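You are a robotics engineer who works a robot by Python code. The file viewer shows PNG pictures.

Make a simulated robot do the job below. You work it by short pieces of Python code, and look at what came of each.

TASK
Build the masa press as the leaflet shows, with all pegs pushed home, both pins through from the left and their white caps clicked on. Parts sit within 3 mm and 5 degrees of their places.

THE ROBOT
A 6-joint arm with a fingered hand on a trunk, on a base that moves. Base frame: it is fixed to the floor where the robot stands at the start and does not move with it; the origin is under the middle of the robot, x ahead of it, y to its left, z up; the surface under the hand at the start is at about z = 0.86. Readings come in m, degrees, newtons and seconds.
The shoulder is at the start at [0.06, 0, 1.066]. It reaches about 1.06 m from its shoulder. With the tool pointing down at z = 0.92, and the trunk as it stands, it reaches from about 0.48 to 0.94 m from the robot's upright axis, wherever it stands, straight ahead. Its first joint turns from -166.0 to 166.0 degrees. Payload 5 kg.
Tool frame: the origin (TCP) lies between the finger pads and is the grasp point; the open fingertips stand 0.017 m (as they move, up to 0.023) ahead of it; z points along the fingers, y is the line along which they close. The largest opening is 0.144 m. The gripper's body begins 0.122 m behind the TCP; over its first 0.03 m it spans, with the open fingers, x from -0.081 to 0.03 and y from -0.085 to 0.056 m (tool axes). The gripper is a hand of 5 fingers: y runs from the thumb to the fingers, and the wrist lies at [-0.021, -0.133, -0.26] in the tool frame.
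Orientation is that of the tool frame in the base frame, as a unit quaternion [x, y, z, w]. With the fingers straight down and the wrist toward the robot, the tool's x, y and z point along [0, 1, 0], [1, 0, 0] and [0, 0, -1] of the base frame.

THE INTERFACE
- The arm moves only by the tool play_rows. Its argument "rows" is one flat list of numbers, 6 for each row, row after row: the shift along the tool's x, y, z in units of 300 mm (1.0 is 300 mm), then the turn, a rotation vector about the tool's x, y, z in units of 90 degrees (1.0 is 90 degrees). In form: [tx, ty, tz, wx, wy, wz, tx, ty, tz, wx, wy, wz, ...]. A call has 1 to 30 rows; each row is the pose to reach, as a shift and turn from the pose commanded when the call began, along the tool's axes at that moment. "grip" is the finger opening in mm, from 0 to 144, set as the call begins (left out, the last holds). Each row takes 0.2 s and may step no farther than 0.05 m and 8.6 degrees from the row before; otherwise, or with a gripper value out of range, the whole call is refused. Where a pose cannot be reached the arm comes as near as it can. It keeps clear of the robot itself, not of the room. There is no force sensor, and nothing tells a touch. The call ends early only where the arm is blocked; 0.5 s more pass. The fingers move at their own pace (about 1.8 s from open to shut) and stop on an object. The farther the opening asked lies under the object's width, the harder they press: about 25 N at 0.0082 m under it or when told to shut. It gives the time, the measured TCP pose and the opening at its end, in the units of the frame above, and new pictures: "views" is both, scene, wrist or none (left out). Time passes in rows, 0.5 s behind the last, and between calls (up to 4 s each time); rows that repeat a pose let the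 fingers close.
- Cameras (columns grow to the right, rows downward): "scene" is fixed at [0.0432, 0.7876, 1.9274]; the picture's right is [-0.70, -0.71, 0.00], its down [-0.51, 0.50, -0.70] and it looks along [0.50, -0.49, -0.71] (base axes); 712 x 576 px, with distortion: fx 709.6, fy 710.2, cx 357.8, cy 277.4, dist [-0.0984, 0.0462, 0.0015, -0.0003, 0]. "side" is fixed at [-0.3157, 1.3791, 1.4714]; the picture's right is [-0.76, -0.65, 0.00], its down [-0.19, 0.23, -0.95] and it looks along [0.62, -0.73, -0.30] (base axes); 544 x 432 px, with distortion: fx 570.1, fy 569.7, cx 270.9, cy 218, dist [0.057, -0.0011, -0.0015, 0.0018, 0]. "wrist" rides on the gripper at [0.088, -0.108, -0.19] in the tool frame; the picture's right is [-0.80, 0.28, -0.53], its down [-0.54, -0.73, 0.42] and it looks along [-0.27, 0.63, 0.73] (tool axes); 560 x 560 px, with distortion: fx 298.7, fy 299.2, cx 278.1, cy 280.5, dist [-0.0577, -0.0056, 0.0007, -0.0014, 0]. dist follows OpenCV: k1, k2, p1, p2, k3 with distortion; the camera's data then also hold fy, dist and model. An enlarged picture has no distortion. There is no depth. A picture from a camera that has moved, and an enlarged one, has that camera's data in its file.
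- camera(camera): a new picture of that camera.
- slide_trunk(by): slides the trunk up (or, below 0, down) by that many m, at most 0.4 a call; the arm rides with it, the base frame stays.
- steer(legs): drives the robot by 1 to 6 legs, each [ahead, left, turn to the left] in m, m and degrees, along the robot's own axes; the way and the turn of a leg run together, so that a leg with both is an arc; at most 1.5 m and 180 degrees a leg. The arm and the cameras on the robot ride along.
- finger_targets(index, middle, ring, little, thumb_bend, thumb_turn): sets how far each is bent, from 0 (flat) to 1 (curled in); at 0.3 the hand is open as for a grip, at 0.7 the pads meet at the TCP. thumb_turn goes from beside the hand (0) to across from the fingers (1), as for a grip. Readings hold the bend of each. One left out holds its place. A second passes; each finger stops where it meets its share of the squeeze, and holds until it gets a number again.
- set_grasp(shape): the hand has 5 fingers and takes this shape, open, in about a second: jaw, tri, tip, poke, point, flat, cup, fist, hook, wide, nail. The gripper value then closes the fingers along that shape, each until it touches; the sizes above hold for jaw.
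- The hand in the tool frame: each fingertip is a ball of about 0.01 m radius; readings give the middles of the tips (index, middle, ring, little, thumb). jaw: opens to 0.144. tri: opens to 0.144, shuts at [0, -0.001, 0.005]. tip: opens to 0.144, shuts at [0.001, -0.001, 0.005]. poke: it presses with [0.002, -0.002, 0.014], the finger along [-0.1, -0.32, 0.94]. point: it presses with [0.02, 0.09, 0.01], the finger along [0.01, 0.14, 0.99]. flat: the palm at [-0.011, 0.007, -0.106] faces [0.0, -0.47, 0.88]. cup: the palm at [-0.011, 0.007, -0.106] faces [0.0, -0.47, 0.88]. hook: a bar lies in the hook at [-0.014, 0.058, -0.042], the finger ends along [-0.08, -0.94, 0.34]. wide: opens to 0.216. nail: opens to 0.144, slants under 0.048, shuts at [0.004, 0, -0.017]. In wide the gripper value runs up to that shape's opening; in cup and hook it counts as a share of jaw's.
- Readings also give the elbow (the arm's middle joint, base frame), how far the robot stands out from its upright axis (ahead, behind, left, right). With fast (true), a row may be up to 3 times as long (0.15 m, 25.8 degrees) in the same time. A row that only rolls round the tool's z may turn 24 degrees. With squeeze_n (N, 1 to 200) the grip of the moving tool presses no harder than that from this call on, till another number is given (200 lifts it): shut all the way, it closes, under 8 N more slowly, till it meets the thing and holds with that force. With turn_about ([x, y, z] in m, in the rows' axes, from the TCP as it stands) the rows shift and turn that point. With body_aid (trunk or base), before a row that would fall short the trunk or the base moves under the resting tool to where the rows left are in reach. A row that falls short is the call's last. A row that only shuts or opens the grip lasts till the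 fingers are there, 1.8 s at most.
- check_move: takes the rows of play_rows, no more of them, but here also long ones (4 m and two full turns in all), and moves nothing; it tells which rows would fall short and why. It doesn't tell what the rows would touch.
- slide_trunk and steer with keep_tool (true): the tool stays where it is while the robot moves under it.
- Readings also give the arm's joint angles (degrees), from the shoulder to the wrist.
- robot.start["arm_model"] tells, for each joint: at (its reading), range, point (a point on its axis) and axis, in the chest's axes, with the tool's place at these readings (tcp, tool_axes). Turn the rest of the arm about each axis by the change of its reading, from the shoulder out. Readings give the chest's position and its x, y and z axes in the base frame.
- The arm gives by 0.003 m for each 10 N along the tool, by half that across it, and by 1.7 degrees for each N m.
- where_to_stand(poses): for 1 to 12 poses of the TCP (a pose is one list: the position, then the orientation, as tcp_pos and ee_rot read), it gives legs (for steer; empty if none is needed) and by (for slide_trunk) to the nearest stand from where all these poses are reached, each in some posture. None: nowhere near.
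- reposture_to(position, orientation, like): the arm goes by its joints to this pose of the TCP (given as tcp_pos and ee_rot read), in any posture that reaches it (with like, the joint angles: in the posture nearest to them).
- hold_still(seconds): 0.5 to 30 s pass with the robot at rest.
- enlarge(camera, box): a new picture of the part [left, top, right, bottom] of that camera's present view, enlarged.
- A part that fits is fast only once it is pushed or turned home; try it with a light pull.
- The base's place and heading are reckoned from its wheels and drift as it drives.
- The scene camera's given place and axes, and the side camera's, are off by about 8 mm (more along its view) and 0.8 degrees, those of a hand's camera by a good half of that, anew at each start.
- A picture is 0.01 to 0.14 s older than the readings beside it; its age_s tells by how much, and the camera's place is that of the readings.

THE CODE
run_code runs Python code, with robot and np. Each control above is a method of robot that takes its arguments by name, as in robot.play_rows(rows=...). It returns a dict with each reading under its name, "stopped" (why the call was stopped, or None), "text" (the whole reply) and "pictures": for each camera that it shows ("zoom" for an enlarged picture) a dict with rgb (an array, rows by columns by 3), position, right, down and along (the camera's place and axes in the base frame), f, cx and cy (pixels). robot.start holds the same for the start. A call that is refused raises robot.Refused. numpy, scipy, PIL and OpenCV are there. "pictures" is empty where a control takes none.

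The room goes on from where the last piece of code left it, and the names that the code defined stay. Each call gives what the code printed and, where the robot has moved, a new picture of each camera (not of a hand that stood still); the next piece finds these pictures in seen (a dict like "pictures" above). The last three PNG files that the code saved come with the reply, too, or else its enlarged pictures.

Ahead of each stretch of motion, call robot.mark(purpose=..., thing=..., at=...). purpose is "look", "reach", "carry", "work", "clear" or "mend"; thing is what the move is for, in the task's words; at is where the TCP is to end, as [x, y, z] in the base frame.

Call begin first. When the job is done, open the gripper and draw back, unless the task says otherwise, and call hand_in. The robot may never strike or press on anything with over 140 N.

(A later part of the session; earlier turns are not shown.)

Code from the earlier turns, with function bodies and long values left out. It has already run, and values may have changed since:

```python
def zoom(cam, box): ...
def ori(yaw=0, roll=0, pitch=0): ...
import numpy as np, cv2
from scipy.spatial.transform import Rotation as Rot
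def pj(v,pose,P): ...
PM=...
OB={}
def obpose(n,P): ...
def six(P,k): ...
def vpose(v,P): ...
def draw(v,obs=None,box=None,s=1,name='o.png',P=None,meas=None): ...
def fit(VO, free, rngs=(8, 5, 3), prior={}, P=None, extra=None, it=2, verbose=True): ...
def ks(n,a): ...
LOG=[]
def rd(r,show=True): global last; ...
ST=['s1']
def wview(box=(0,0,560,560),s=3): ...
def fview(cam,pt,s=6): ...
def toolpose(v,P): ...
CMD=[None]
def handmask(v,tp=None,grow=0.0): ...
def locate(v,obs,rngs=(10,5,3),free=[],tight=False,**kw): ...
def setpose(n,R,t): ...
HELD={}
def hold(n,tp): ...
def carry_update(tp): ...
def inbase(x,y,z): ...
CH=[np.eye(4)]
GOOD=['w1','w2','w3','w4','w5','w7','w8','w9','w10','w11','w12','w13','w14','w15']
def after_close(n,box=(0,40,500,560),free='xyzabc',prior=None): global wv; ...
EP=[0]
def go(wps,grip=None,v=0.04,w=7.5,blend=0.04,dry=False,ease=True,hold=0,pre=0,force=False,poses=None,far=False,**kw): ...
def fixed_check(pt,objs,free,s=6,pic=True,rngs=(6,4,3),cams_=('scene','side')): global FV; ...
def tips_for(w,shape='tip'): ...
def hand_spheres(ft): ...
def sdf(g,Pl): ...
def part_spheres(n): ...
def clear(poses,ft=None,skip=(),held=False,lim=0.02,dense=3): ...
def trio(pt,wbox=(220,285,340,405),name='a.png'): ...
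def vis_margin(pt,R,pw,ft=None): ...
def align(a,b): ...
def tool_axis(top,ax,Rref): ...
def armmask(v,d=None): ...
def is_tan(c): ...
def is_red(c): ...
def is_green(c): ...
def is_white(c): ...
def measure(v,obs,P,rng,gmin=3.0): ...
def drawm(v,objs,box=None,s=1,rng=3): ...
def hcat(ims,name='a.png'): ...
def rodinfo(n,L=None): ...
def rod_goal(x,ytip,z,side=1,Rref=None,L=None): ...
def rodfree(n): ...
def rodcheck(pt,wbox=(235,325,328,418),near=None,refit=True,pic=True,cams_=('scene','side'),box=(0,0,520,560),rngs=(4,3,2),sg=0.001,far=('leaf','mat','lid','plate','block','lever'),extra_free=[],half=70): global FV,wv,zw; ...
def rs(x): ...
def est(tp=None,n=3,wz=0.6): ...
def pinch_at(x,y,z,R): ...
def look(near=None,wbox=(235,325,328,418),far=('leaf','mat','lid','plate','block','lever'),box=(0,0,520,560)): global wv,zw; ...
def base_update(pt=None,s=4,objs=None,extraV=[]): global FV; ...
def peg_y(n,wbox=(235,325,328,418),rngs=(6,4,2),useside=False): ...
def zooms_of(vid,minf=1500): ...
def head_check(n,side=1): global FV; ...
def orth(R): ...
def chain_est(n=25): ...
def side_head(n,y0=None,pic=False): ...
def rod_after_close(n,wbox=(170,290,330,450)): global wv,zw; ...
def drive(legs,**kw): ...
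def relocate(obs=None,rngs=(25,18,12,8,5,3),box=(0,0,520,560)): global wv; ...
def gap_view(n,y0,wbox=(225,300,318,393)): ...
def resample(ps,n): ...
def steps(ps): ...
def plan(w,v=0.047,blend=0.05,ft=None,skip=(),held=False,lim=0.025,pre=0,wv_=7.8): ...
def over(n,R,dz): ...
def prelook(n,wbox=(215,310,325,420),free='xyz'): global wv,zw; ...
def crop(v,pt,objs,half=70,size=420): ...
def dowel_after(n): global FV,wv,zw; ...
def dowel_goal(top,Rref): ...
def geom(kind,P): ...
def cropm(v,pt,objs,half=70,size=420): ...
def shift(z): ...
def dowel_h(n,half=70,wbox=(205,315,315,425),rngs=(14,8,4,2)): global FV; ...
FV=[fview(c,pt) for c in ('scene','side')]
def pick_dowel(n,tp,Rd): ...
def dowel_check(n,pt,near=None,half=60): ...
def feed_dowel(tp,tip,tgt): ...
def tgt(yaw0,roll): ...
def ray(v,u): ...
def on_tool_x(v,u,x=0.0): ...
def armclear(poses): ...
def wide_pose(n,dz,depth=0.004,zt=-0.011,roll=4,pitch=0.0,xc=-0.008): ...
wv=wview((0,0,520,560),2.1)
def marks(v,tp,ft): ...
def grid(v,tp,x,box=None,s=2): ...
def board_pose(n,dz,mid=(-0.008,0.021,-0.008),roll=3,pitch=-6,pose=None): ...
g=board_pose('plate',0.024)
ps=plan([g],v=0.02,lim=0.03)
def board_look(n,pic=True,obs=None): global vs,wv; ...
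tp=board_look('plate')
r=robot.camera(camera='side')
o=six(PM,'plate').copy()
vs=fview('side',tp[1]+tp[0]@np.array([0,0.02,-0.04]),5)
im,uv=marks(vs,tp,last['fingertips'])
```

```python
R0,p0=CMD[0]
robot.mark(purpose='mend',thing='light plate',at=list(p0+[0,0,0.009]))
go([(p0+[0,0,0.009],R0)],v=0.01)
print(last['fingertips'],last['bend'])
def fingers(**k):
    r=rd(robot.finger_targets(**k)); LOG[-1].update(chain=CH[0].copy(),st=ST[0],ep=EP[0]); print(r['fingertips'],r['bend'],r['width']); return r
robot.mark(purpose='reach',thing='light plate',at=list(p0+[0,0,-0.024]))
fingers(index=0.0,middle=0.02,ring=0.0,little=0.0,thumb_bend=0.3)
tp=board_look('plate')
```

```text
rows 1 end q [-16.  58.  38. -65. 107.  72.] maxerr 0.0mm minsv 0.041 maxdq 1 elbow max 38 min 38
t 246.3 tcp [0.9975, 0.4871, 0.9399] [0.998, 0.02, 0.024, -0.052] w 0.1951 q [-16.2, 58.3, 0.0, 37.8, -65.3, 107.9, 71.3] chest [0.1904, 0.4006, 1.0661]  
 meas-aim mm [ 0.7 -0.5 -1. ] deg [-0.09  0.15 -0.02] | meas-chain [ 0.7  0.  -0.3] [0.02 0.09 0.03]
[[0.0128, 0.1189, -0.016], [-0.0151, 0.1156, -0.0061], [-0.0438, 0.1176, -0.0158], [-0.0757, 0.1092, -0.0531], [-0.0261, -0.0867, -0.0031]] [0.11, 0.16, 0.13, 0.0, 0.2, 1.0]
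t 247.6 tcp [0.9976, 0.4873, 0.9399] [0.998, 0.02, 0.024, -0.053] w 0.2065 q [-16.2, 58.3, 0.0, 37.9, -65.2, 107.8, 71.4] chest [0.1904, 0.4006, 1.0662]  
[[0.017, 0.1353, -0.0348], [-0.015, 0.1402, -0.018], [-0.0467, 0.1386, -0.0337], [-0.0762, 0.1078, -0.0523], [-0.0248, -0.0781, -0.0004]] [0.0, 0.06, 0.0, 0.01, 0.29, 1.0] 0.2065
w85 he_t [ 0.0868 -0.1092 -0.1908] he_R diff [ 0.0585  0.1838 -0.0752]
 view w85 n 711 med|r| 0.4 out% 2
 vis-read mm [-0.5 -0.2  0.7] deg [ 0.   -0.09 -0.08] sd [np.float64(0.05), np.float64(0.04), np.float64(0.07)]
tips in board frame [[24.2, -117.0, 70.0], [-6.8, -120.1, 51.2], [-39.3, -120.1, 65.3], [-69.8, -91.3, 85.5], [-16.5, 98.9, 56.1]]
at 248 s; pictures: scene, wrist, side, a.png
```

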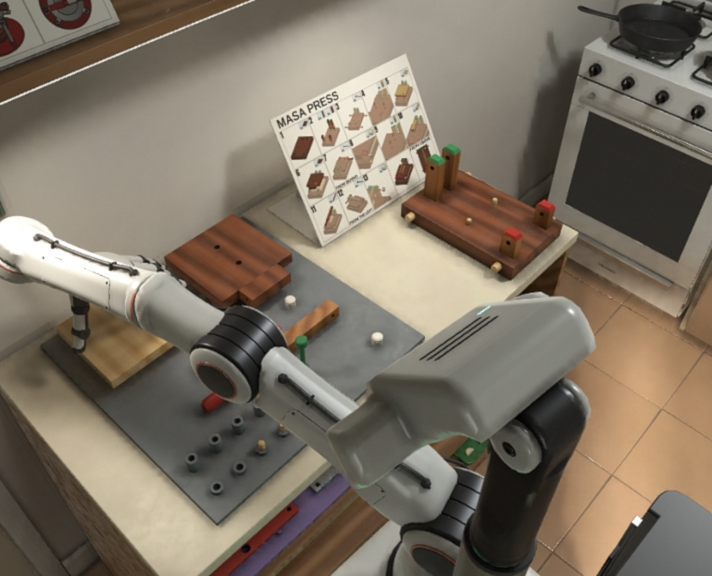

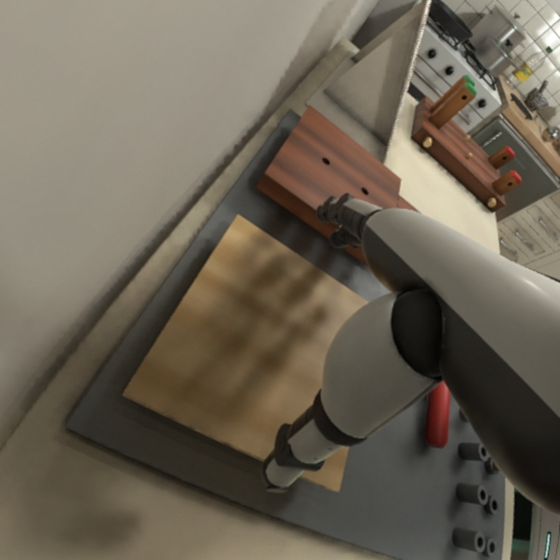

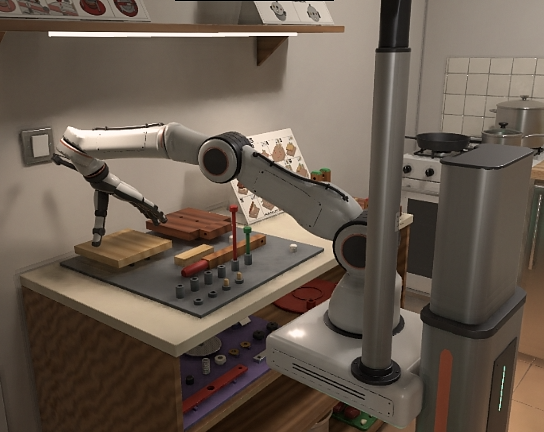

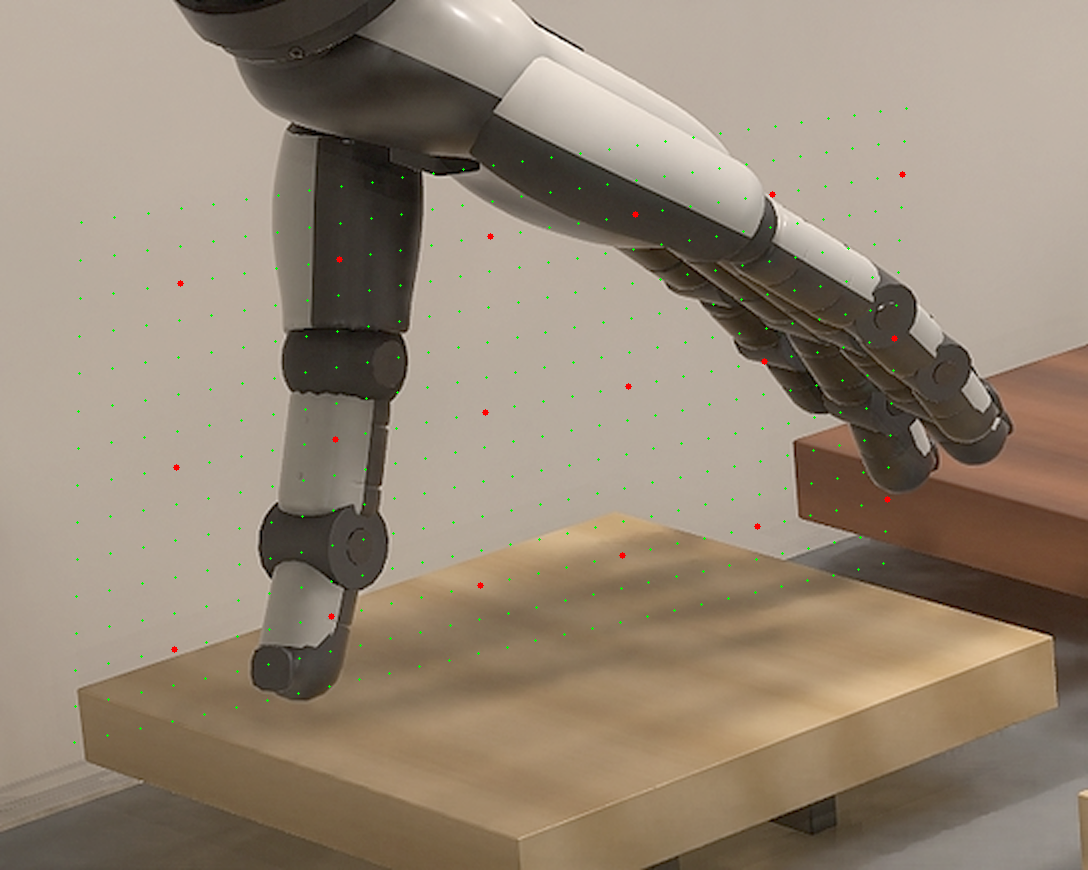

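```python
zt=zoom('wrist',(235,385,375,525)); zt.update(cam='wrist',id=wv['id'],st=wv['st'],rd=wv['rd'])
zs=fview('side',tp[1]+tp[0]@np.array([-0.02,0.03,-0.02]),6)
zc=fview('scene',tp[1]+tp[0]@np.array([-0.02,-0.07,-0.02]),6)
def br(im): return np.clip((im/255.)**0.6*255,0,255).astype(np.uint8)
ims=[]
for v in (zt,zc):
    im,uv=marks(v,tp,last['fingertips']); ims.append(br(im)); print(uv[4])
hcat(ims,'a.png'); im,uv=marks(zs,tp,last['fingertips']); print(uv); hcat([cv2.resize(br(im),None,fx=2,fy=2,interpolation=cv2.INTER_CUBIC)],'b.png')
```

```text
[177.1042 322.0237]
[354.28   350.5489]
[[391.2023 137.0609]
 [441.3742 183.0605]
 [485.1891 167.6023]
 [482.0441 153.7447]
 [ 83.0312 301.8134]]
at 248 s; pictures: a.png, b.png
```

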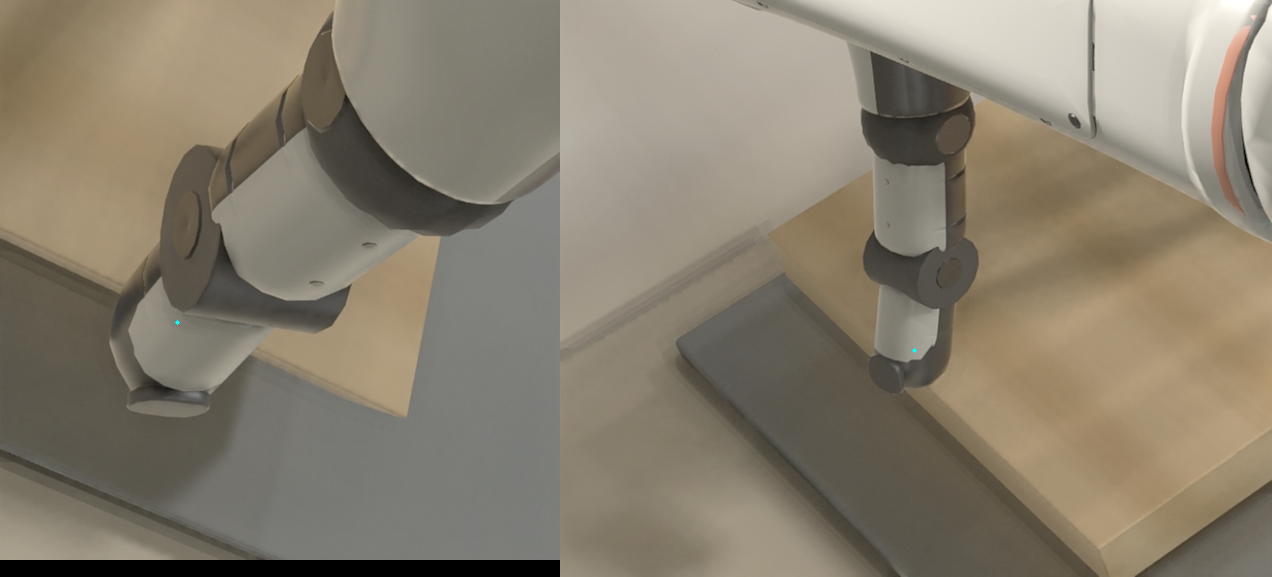

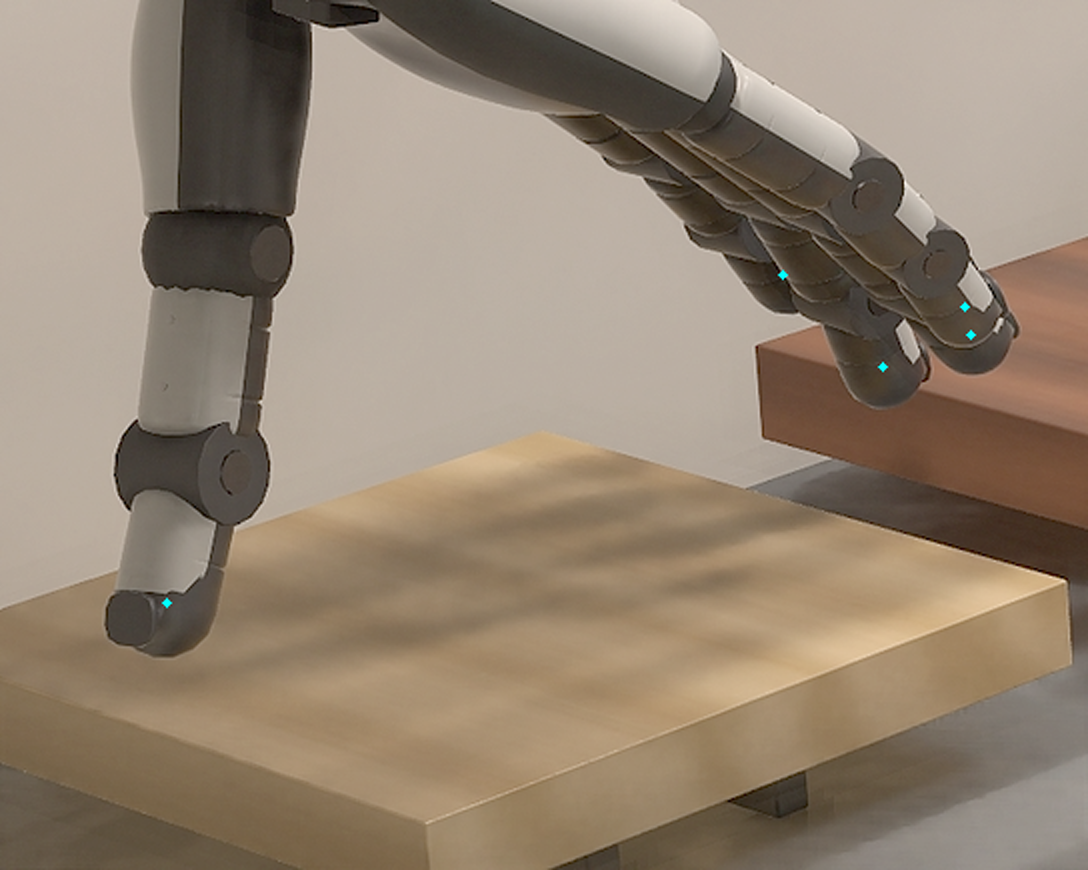

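```python
def tri3(obs):
    A=np.zeros((3,3)); b=np.zeros(3)
    for v,u in obs:
        o,d=ray(v,u); d/=np.linalg.norm(d); M=np.eye(3)-np.outer(d,d); A+=M; b+=M@o
    X=np.linalg.solve(A,b); return X,[np.round(pj(v,vpose(v,PM),X[None])[0][0]-u,1).tolist() for v,u in obs]
R,t=obpose('plate',PM)
for nm,obs in [('IP',[(zt,(252,258)),(zc,(920-560,265)),(zs,(192/2,470/2))]),('MCP',[(zt,(408,135)),(zc,(918-560,130)),(zs,(217/2,248/2))]),('tip',[(zt,(172,335)),(zc,(913-560,352)),(zs,(166/2,605/2))])]:
    X,res=tri3(obs); print(nm,'tool',(tp[0].T@(X-tp[1])*1000).round(1),'plate',(R.T@(X-t)*1000).round(1),res)
for nm,u,x in [('midDIP',(857/2,298/2),-0.015),('midtip',(882/2,367/2),-0.015),('midPIP',(800/2,225/2),-0.015)]: print(nm,on_tool_x(zs,u,x))
```

```text
IP tool [-19.5 -68.8 -27.9] plate [-12.5  86.7  82.7] [[5.6, -6.9], [-1.7, 1.1], [-1.6, 0.9]]
MCP tool [-10.4 -56.7 -73.4] plate [ -5.8  69.9 127.1] [[13.7, -9.3], [-3.3, -2.0], [-2.1, 4.5]]
tip tool [-25.1 -79.1  -0.2] plate [-16.8 100.   56. ] [[4.1, -5.7], [-1.1, 1.2], [-1.5, 0.4]]
midDIP [-15.  130.7 -36.9]
midtip [-15.  140.  -17.8]
midPIP [-15.  111.1 -58.1]
at 248 s; pictures: none, as the robot has not moved
```

```python
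fingers(thumb_bend=0.12)
tp=board_look('plate',pic=False)
zs=fview('side',tp[1]+tp[0]@np.array([-0.02,0.03,-0.02]),6); im,uv=marks(zs,tp,last['fingertips']); hcat([cv2.resize(br(im),None,fx=2,fy=2,interpolation=cv2.INTER_CUBIC)],'b.png')
```

```text
t 248.5 tcp [0.9976, 0.4873, 0.9399] [0.998, 0.02, 0.024, -0.053] w 0.225 q [-16.2, 58.3, 0.0, 37.9, -65.2, 107.8, 71.4] chest [0.1904, 0.4006, 1.0662]  
[[0.017, 0.1353, -0.0348], [-0.0151, 0.1468, -0.0228], [-0.0467, 0.1386, -0.0337], [-0.0762, 0.1078, -0.0523], [-0.027, -0.0979, -0.0079]] [0.0, 0.02, 0.0, 0.01, 0.22, 1.0] 0.225
w86 he_t [ 0.0868 -0.1092 -0.1908] he_R diff [ 0.0654  0.1804 -0.073 ]
 view w86 n 709 med|r| 0.41 out% 2
 vis-read mm [-0.5 -0.2  0.6] deg [ 0.01 -0.08 -0.08] sd [np.float64(0.05), np.float64(0.04), np.float64(0.07)]
tips in board frame [[24.2, -117.0, 70.0], [-7.2, -127.1, 55.2], [-39.3, -120.1, 65.3], [-69.8, -91.3, 85.5], [-19.1, 117.8, 65.5]]
at 249 s; pictures: scene, wrist, side, b.png
```

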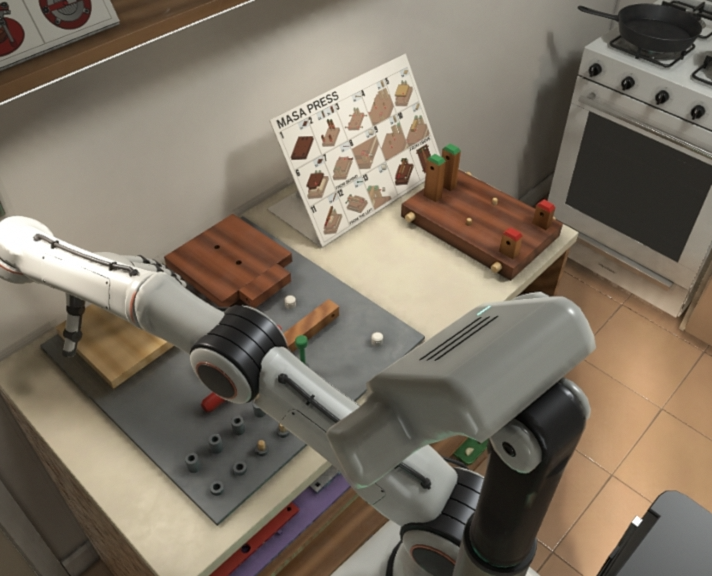

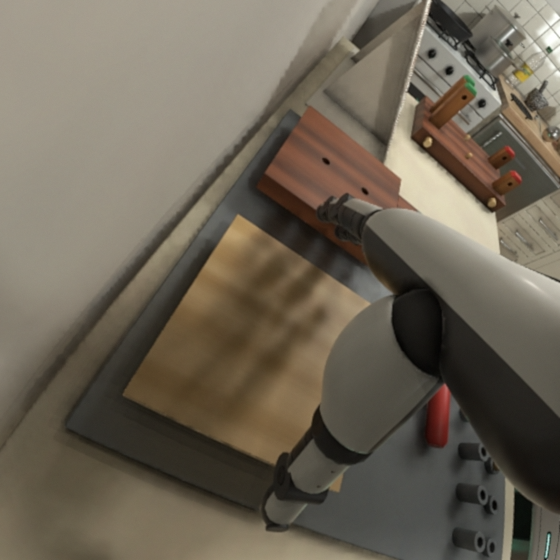

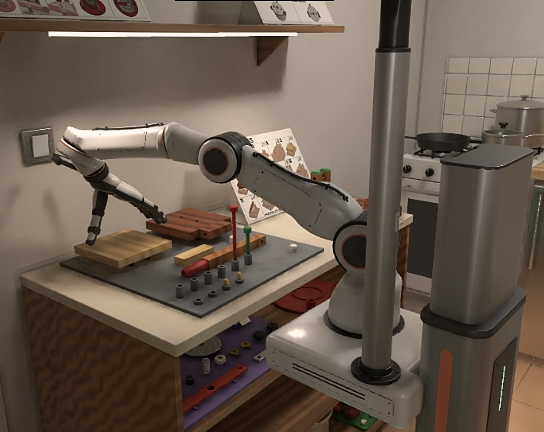

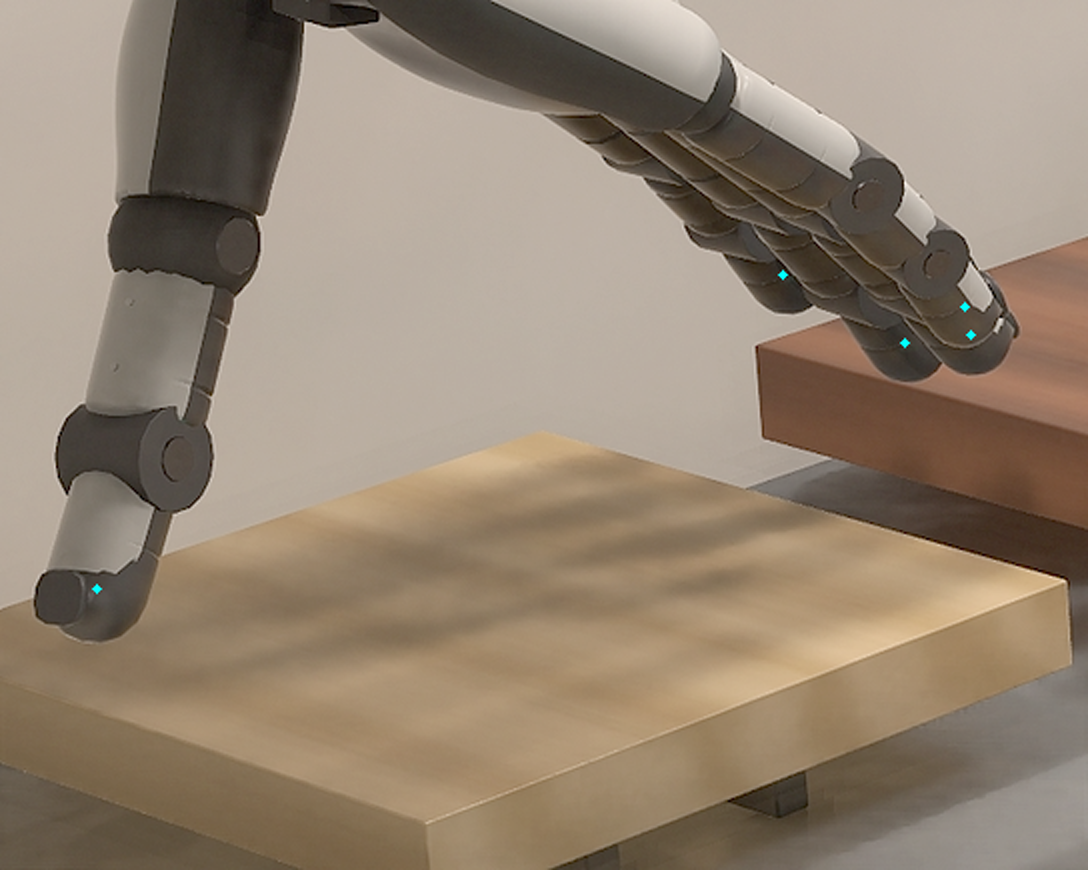

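```python
CMD[0]=est(tp)
MID=(-0.020,0.0176,-0.0128)
g=board_pose('plate',0.0,mid=MID,roll=1.5,pitch=-4.3); print(g[0]-CMD[0][1])
ps=plan([g],v=0.014,lim=0.02)
robot.mark(purpose='reach',thing='light plate',at=list(g[0]))
go(None,poses=ps)
tp=board_look('plate',pic=False); R,t=obpose('plate',PM); c=tp[0].T@(t+[0,0,PM['plH']]-tp[1]); print('top centre in tool',(c*1000).round(1))
zs=fview('side',tp[1]+tp[0]@np.array([-0.02,0.03,-0.02]),6); im,uv=marks(zs,tp,last['fingertips']); hcat([cv2.resize(br(im),None,fx=2,fy=2,interpolation=cv2.INTER_CUBIC)],'b.png')
```

```text
est-vis mm [-0.1  0.3  0.2] deg [-0.08 -0.    0.  ]
[ 0.0119 -0.0024 -0.0385]
n 5 maxstep 12.0 0.6 | rows 5 end q [-16.  67.  28. -68. 111.  68.] maxerr 0.0mm minsv 0.026 maxdq 3 elbow max 37 min 28
  [(7.7, 'plate', 'thumbtip', 4)]
rows 5 end q [-16.  67.  28. -68. 111.  68.] maxerr 0.0mm minsv 0.026 maxdq 3 elbow max 37 min 28
t 250.0 tcp [1.0079, 0.4845, 0.9019] [0.999, 0.018, 0.014, -0.04] w 0.2251 q [-16.2, 66.1, 0.0, 29.4, -67.7, 110.6, 69.1] chest [0.1904, 0.4006, 1.0662]  
 meas-aim mm [-1.  -0.3 -0.4] deg [ 0.27 -0.15 -0.17] | meas-chain [-1.  -0.2  0.2] [ 0.26 -0.15 -0.2 ]
w87 he_t [ 0.0876 -0.107  -0.1908] he_R diff [ 0.0977  0.1501 -0.14  ]
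 view w87 n 633 med|r| 0.44 out% 4
 vis-read mm [0.4 0.3 0. ] deg [ 0.05 -0.04  0.01] sd [np.float64(0.08), np.float64(0.03), np.float64(0.07)]
tips in board frame [[35.6, -119.2, 34.4], [3.9, -129.6, 20.6], [-28.1, -122.2, 31.1], [-58.1, -92.9, 51.3], [-7.4, 115.5, 25.0]]
top centre in tool [-19.3  17.5 -13.3]
at 250 s; pictures: scene, wrist, side, b.png
```

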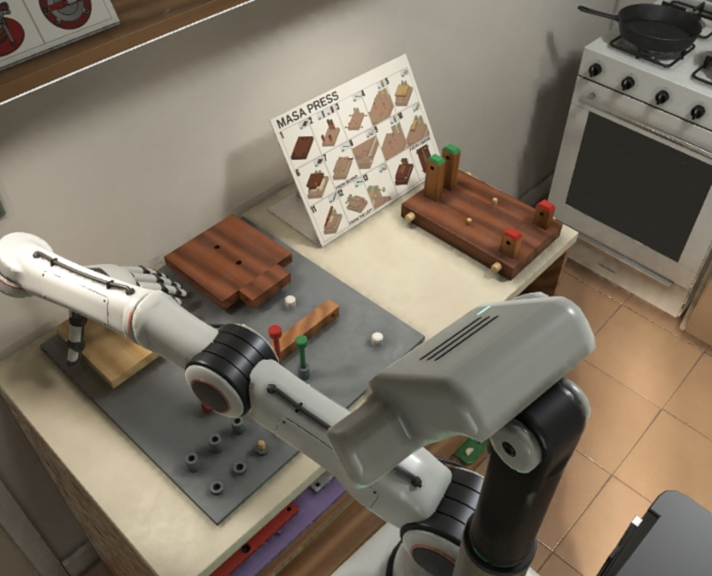

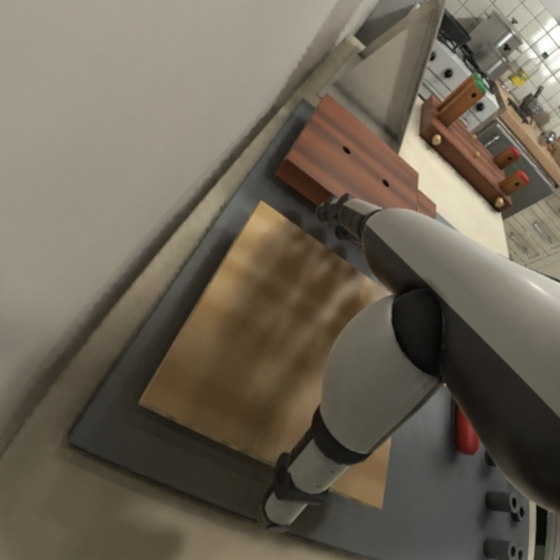

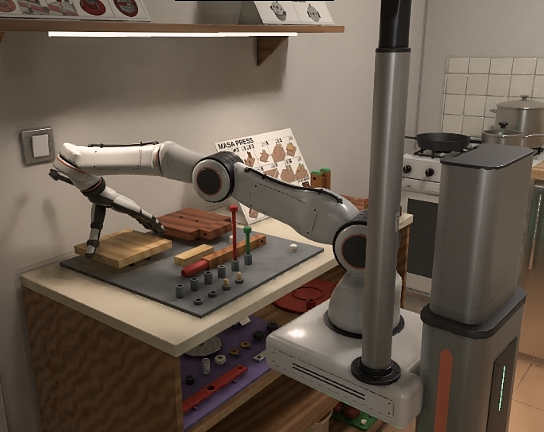

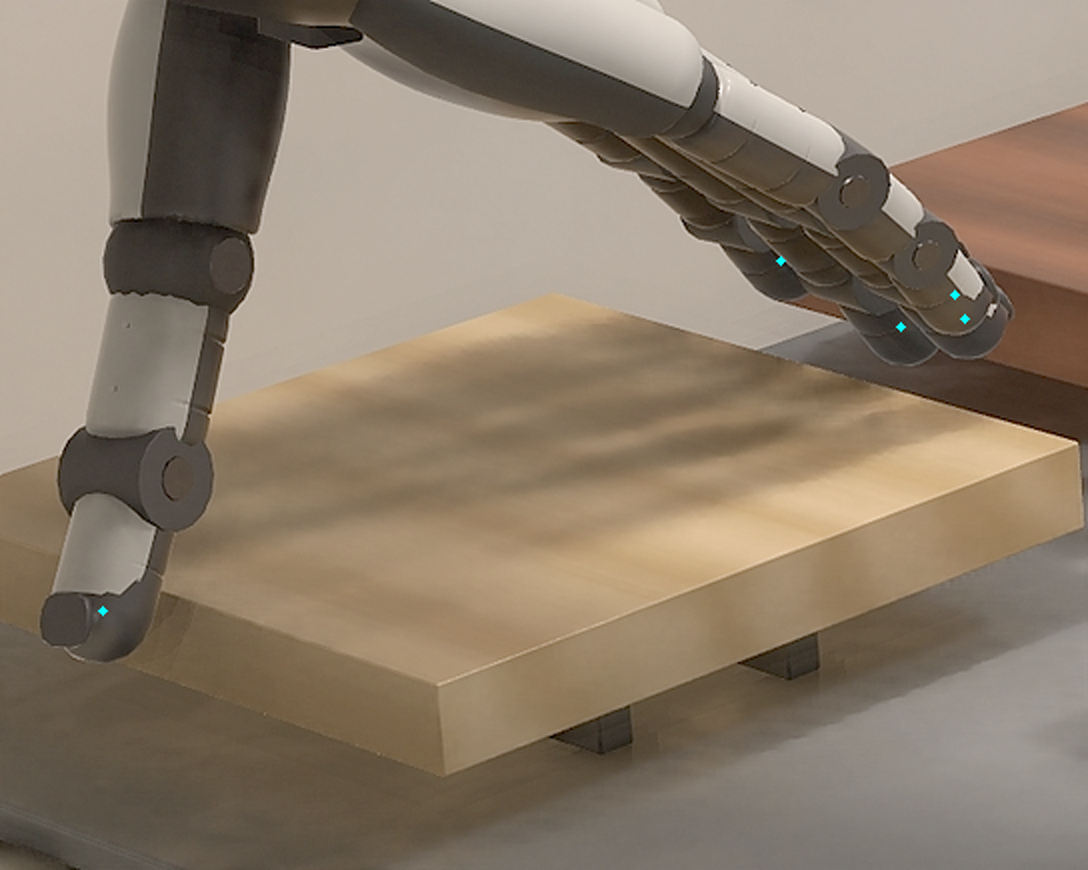

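```python
fingers(index=0.2,middle=0.24,ring=0.22,thumb_bend=0.32)
def board_state(n,pic=True,fixed=('side','scene')):
    global wv,FV
    wv=wview((0,0,520,560),2.1); tp=locate(wv,[k for k in OB if k not in('table',n)]); GOOD.append(wv['id'])
    R0_,t0_=obpose(n,PM); FV=[fview(c,t0_+[0,0,0.03],4) for c in fixed]
    for v in FV: v.update(rd=last); handmask(v,tp,grow=0.002); armmask(v)
    setpose(n,R0_,t0_); fit([(v,[n]) for v in [wv]+FV],ks(n,'xyzabc'),rngs=(12,7,4,2)); R,t=obpose(n,PM)
    print(' moved mm',((t-t0_)*1000).round(1),'deg',np.degrees(Rot.from_matrix(R@R0_.T).as_rotvec()).round(2),'z axis',R[:,2].round(4))
    print(' tips in board frame',((np.array(last['fingertips'])@tp[0].T+tp[1]-t)@R*1000).round(1).tolist())
    hold(n,tp)
    if pic:
        zs=fview('side',tp[1]+tp[0]@np.array([-0.02,0.03,-0.02]),6); hcat([cv2.resize(br(draw(zs,[n],name=None)),None,fx=2,fy=2,interpolation=cv2.INTER_CUBIC)],'b.png')
    return tp
```

```text
t 251.5 tcp [1.0082, 0.4828, 0.9049] [0.999, 0.019, 0.012, -0.032] w 0.1954 q [-16.3, 66.7, 0.0, 28.0, -69.3, 111.9, 68.0] chest [0.19, 0.4004, 1.0662]  
[[0.013, 0.1221, -0.0182], [-0.0156, 0.1278, -0.0075], [-0.0432, 0.1237, -0.0189], [-0.0762, 0.1078, -0.0523], [-0.026, -0.0839, -0.0021]] [0.08, 0.11, 0.09, 0.01, 0.21, 1.0] 0.1954
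at 251 s; pictures: scene, wrist, side
```

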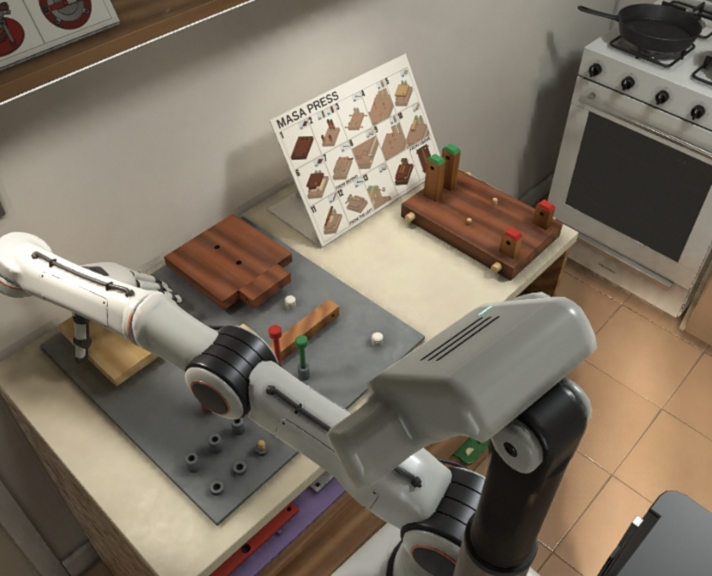

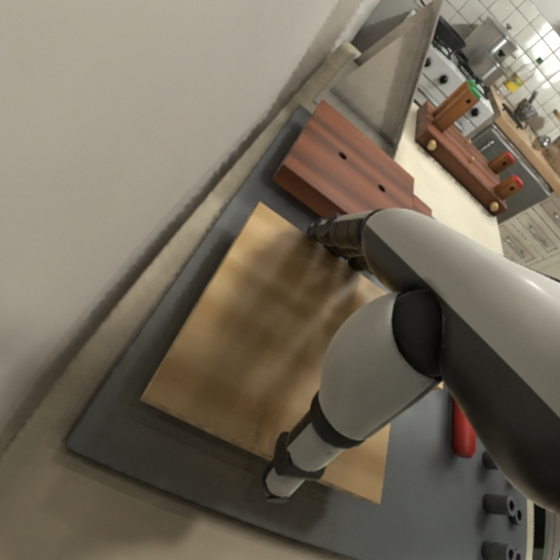

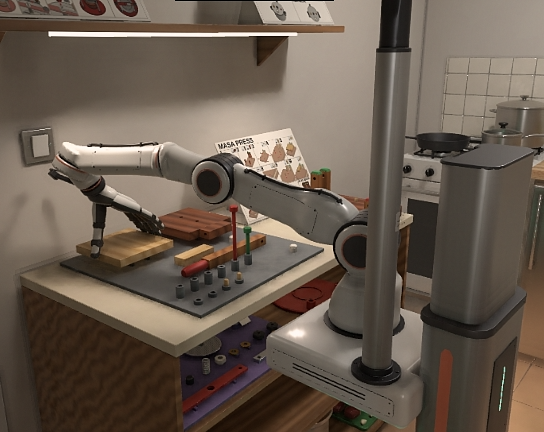

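```python
tp=board_state('plate')
```

```text
w88 he_t [ 0.0883 -0.1082 -0.1911] he_R diff [ 0.0657  0.349  -0.1146]
 view w88 n 599 med|r| 0.44 out% 3
 vis-read mm [ 0.3 -0.7  0.6] deg [ 0.06 -0.29  0.  ] sd [np.float64(0.09), np.float64(0.05), np.float64(0.07)]
 view w88 n 18 med|r| 0.62 out% 0
 view side106 n 45 med|r| 0.53 out% 2
 view scene106 n 15 med|r| 0.71 out% 0
 moved mm [-0.8 -0.8  0.7] deg [-0.34 -0.14 -0.51] z axis [-0.0025  0.0059  1.    ]
 tips in board frame [[34.2, -106.4, 22.9], [5.9, -111.5, 11.1], [-22.0, -108.5, 22.0], [-56.0, -95.2, 55.5], [-6.4, 99.9, 20.3]]
held plate t [-0.021   0.0173  0.0113] axes [[1.0, 0.01, 0.027], [0.008, -0.997, 0.071], [0.028, -0.07, -0.997]]
at 251 s; pictures: b.png
```

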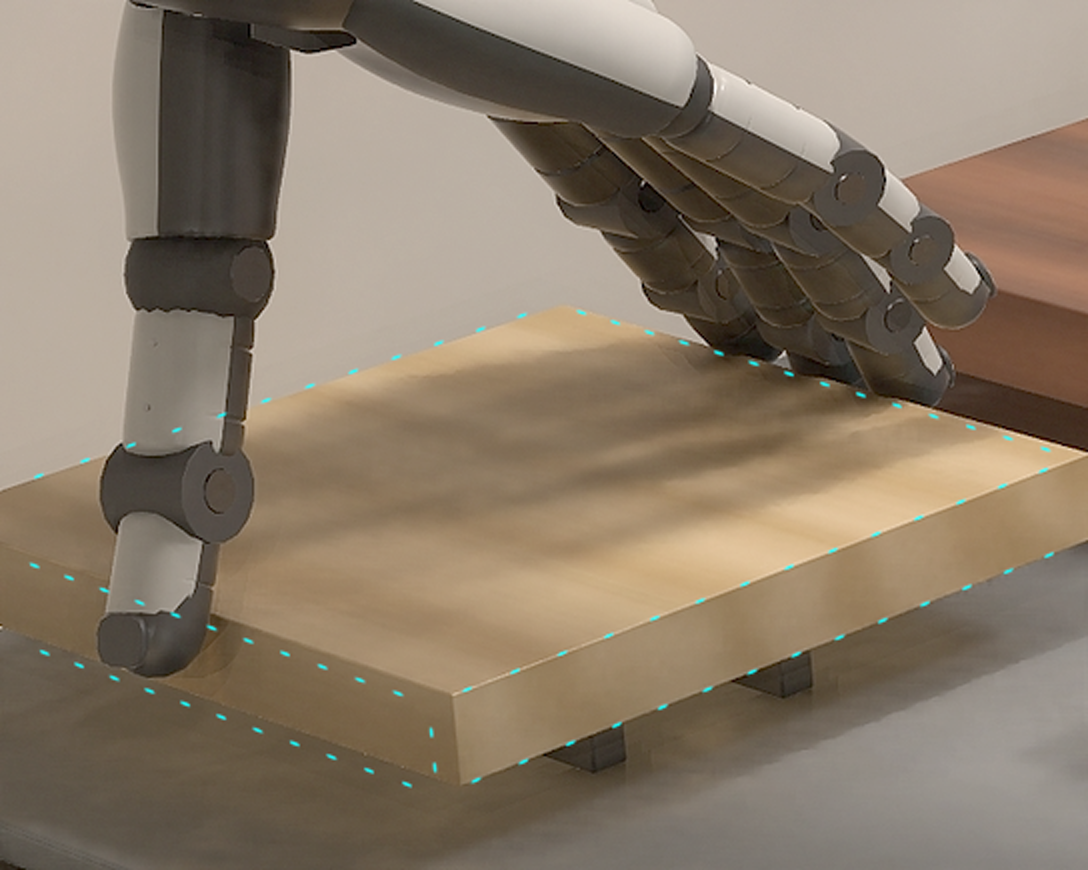

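```python
def board_refit(n,tp,d=(0,0,0),rngs=(14,8,4,2),pic=True,free='xyzabc'):
    R0_,t0_=obpose(n,PM); setpose(n,R0_,t0_+np.array(d)); fit([(v,[n]) for v in [wv]+FV],ks(n,free),rngs=rngs); R,t=obpose(n,PM)
    print(' moved mm',((t-t0_)*1000).round(1),'deg',np.degrees(Rot.from_matrix(R@R0_.T).as_rotvec()).round(2),'z axis',R[:,2].round(4),'t',t)
    print(' tips in board frame',((np.array(last['fingertips'])@tp[0].T+tp[1]-t)@R*1000).round(1).tolist()); hold(n,tp)
    if pic:
        a=cv2.resize(drawm(wv,[n]),None,fx=0.55,fy=0.55,interpolation=cv2.INTER_AREA); hcat([a]+[br(drawm(v,[n])) for v in FV[:1]],'b.png')
board_refit('plate',tp,(0,-0.006,0))
```

```text
view w88 n 31 med|r| 0.27 out% 0
 view side106 n 70 med|r| 0.25 out% 0
 view scene106 n 23 med|r| 0.49 out% 0
 moved mm [ 1.2 -5.  -0.6] deg [0.34 0.1  0.71] z axis [-0.0007 -0.      1.    ] t [0.992  0.4707 0.8878]
 tips in board frame [[31.9, -101.6, 24.2], [3.6, -106.5, 12.3], [-24.3, -103.0, 23.1], [-58.2, -89.1, 56.5], [-6.1, 105.2, 20.3]]
held plate t [-0.02    0.0224  0.0115] axes [[1.0, -0.002, 0.029], [-0.004, -0.998, 0.064], [0.029, -0.064, -0.997]]
at 251 s; pictures: b.png
```

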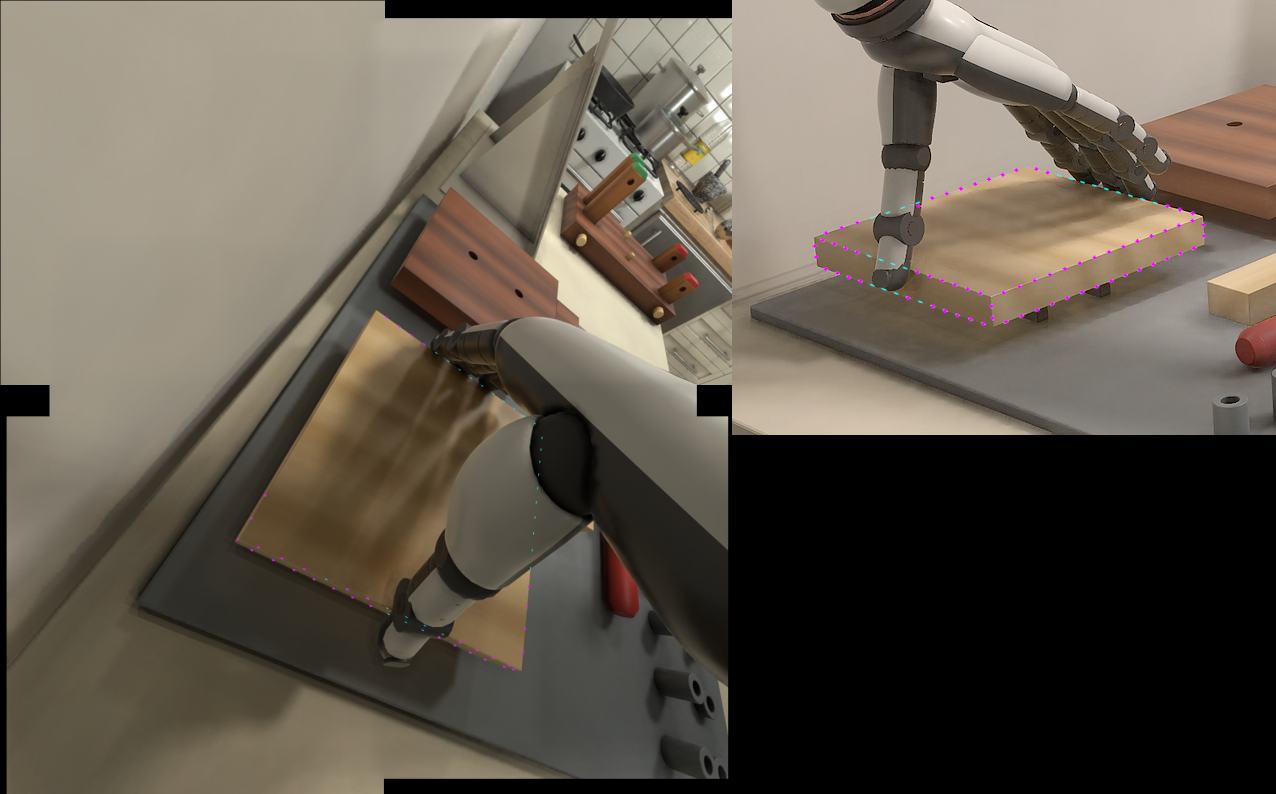

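```python
R0,p0=CMD[0]
ps=[(p0+[0,0,z],R0) for z in (0.002,0.005,0.009,0.013,0.016)]
robot.mark(purpose='carry',thing='light plate',at=list(inbase(0,0,0.06)))
go(None,poses=ps); print(last['fingertips'],last['bend'])
H0=dict(HELD)
def held_state(n,fixed=('side','scene'),pic=True,rngs=(14,8,4,2),obs=None,s=4):
    global wv,FV
    wv=wview((0,0,520,560),2.1); carry_update(toolpose(wv,PM)); tp=locate(wv,obs or [k for k in OB if k not in('table',n)]); GOOD.append(wv['id']); carry_update(tp)
    FV=[fview(c,obpose(n,PM)[1]+[0,0,0.02],s) for c in fixed]
    for v in FV: v.update(rd=last); handmask(v,tp,grow=0.002); armmask(v)
    board_refit(n,tp,rngs=rngs,pic=pic); return tp
tp=held_state('plate')
```

```text
rows 5 end q [-16.  67.  25. -70. 115.  65.] maxerr 0.0mm minsv 0.021 maxdq 1 elbow max 28 min 25
t 253.0 tcp [1.0101, 0.4832, 0.9206] [0.999, 0.021, 0.013, -0.037] w 0.1713 q [-16.2, 67.1, 0.0, 25.1, -70.3, 114.8, 64.9] chest [0.1902, 0.4004, 1.0662]  
 meas-aim mm [ 1.2 -1.6  2.3] deg [-0.08 -0.06  0.17] | meas-chain [ 1.2 -1.3  2.8] [-0.02 -0.06  0.14]
[[0.0114, 0.1088, -0.0089], [-0.0169, 0.1166, -0.0002], [-0.0411, 0.1161, -0.0143], [-0.0762, 0.1078, -0.0523], [-0.0243, -0.0744, 0.0014]] [0.16, 0.16, 0.13, 0.01, 0.32, 1.0]
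w89 he_t [ 0.0867 -0.1075 -0.1896] he_R diff [0.0716 0.1598 0.157 ]
 view w89 n 629 med|r| 0.44 out% 3
 vis-read mm [-0.7 -0.2 -0.3] deg [ 0.1  -0.01 -0.13] sd [np.float64(0.09), np.float64(0.05), np.float64(0.07)]
 view w89 n 6 med|r| 1.1 out% 0
 view side107 n 33 med|r| 0.58 out% 12
 view scene107 n 10 med|r| 1.19 out% 0
 moved mm [-2.5  8.1  3. ] deg [ 0.88  0.83 -0.57] z axis [ 0.0167 -0.0263  0.9995] t [0.9903 0.4798 0.9055]
 tips in board frame [[33.4, -95.4, 14.8], [5.6, -102.9, 4.5], [-19.2, -103.3, 17.6], [-55.9, -97.0, 54.4], [-3.3, 87.9, 11.8]]
held plate t [-0.022   0.014   0.0091] axes [[0.999, 0.008, 0.042], [0.006, -0.999, 0.048], [0.043, -0.048, -0.998]]
at 253 s; pictures: scene, wrist, side, b.png
```

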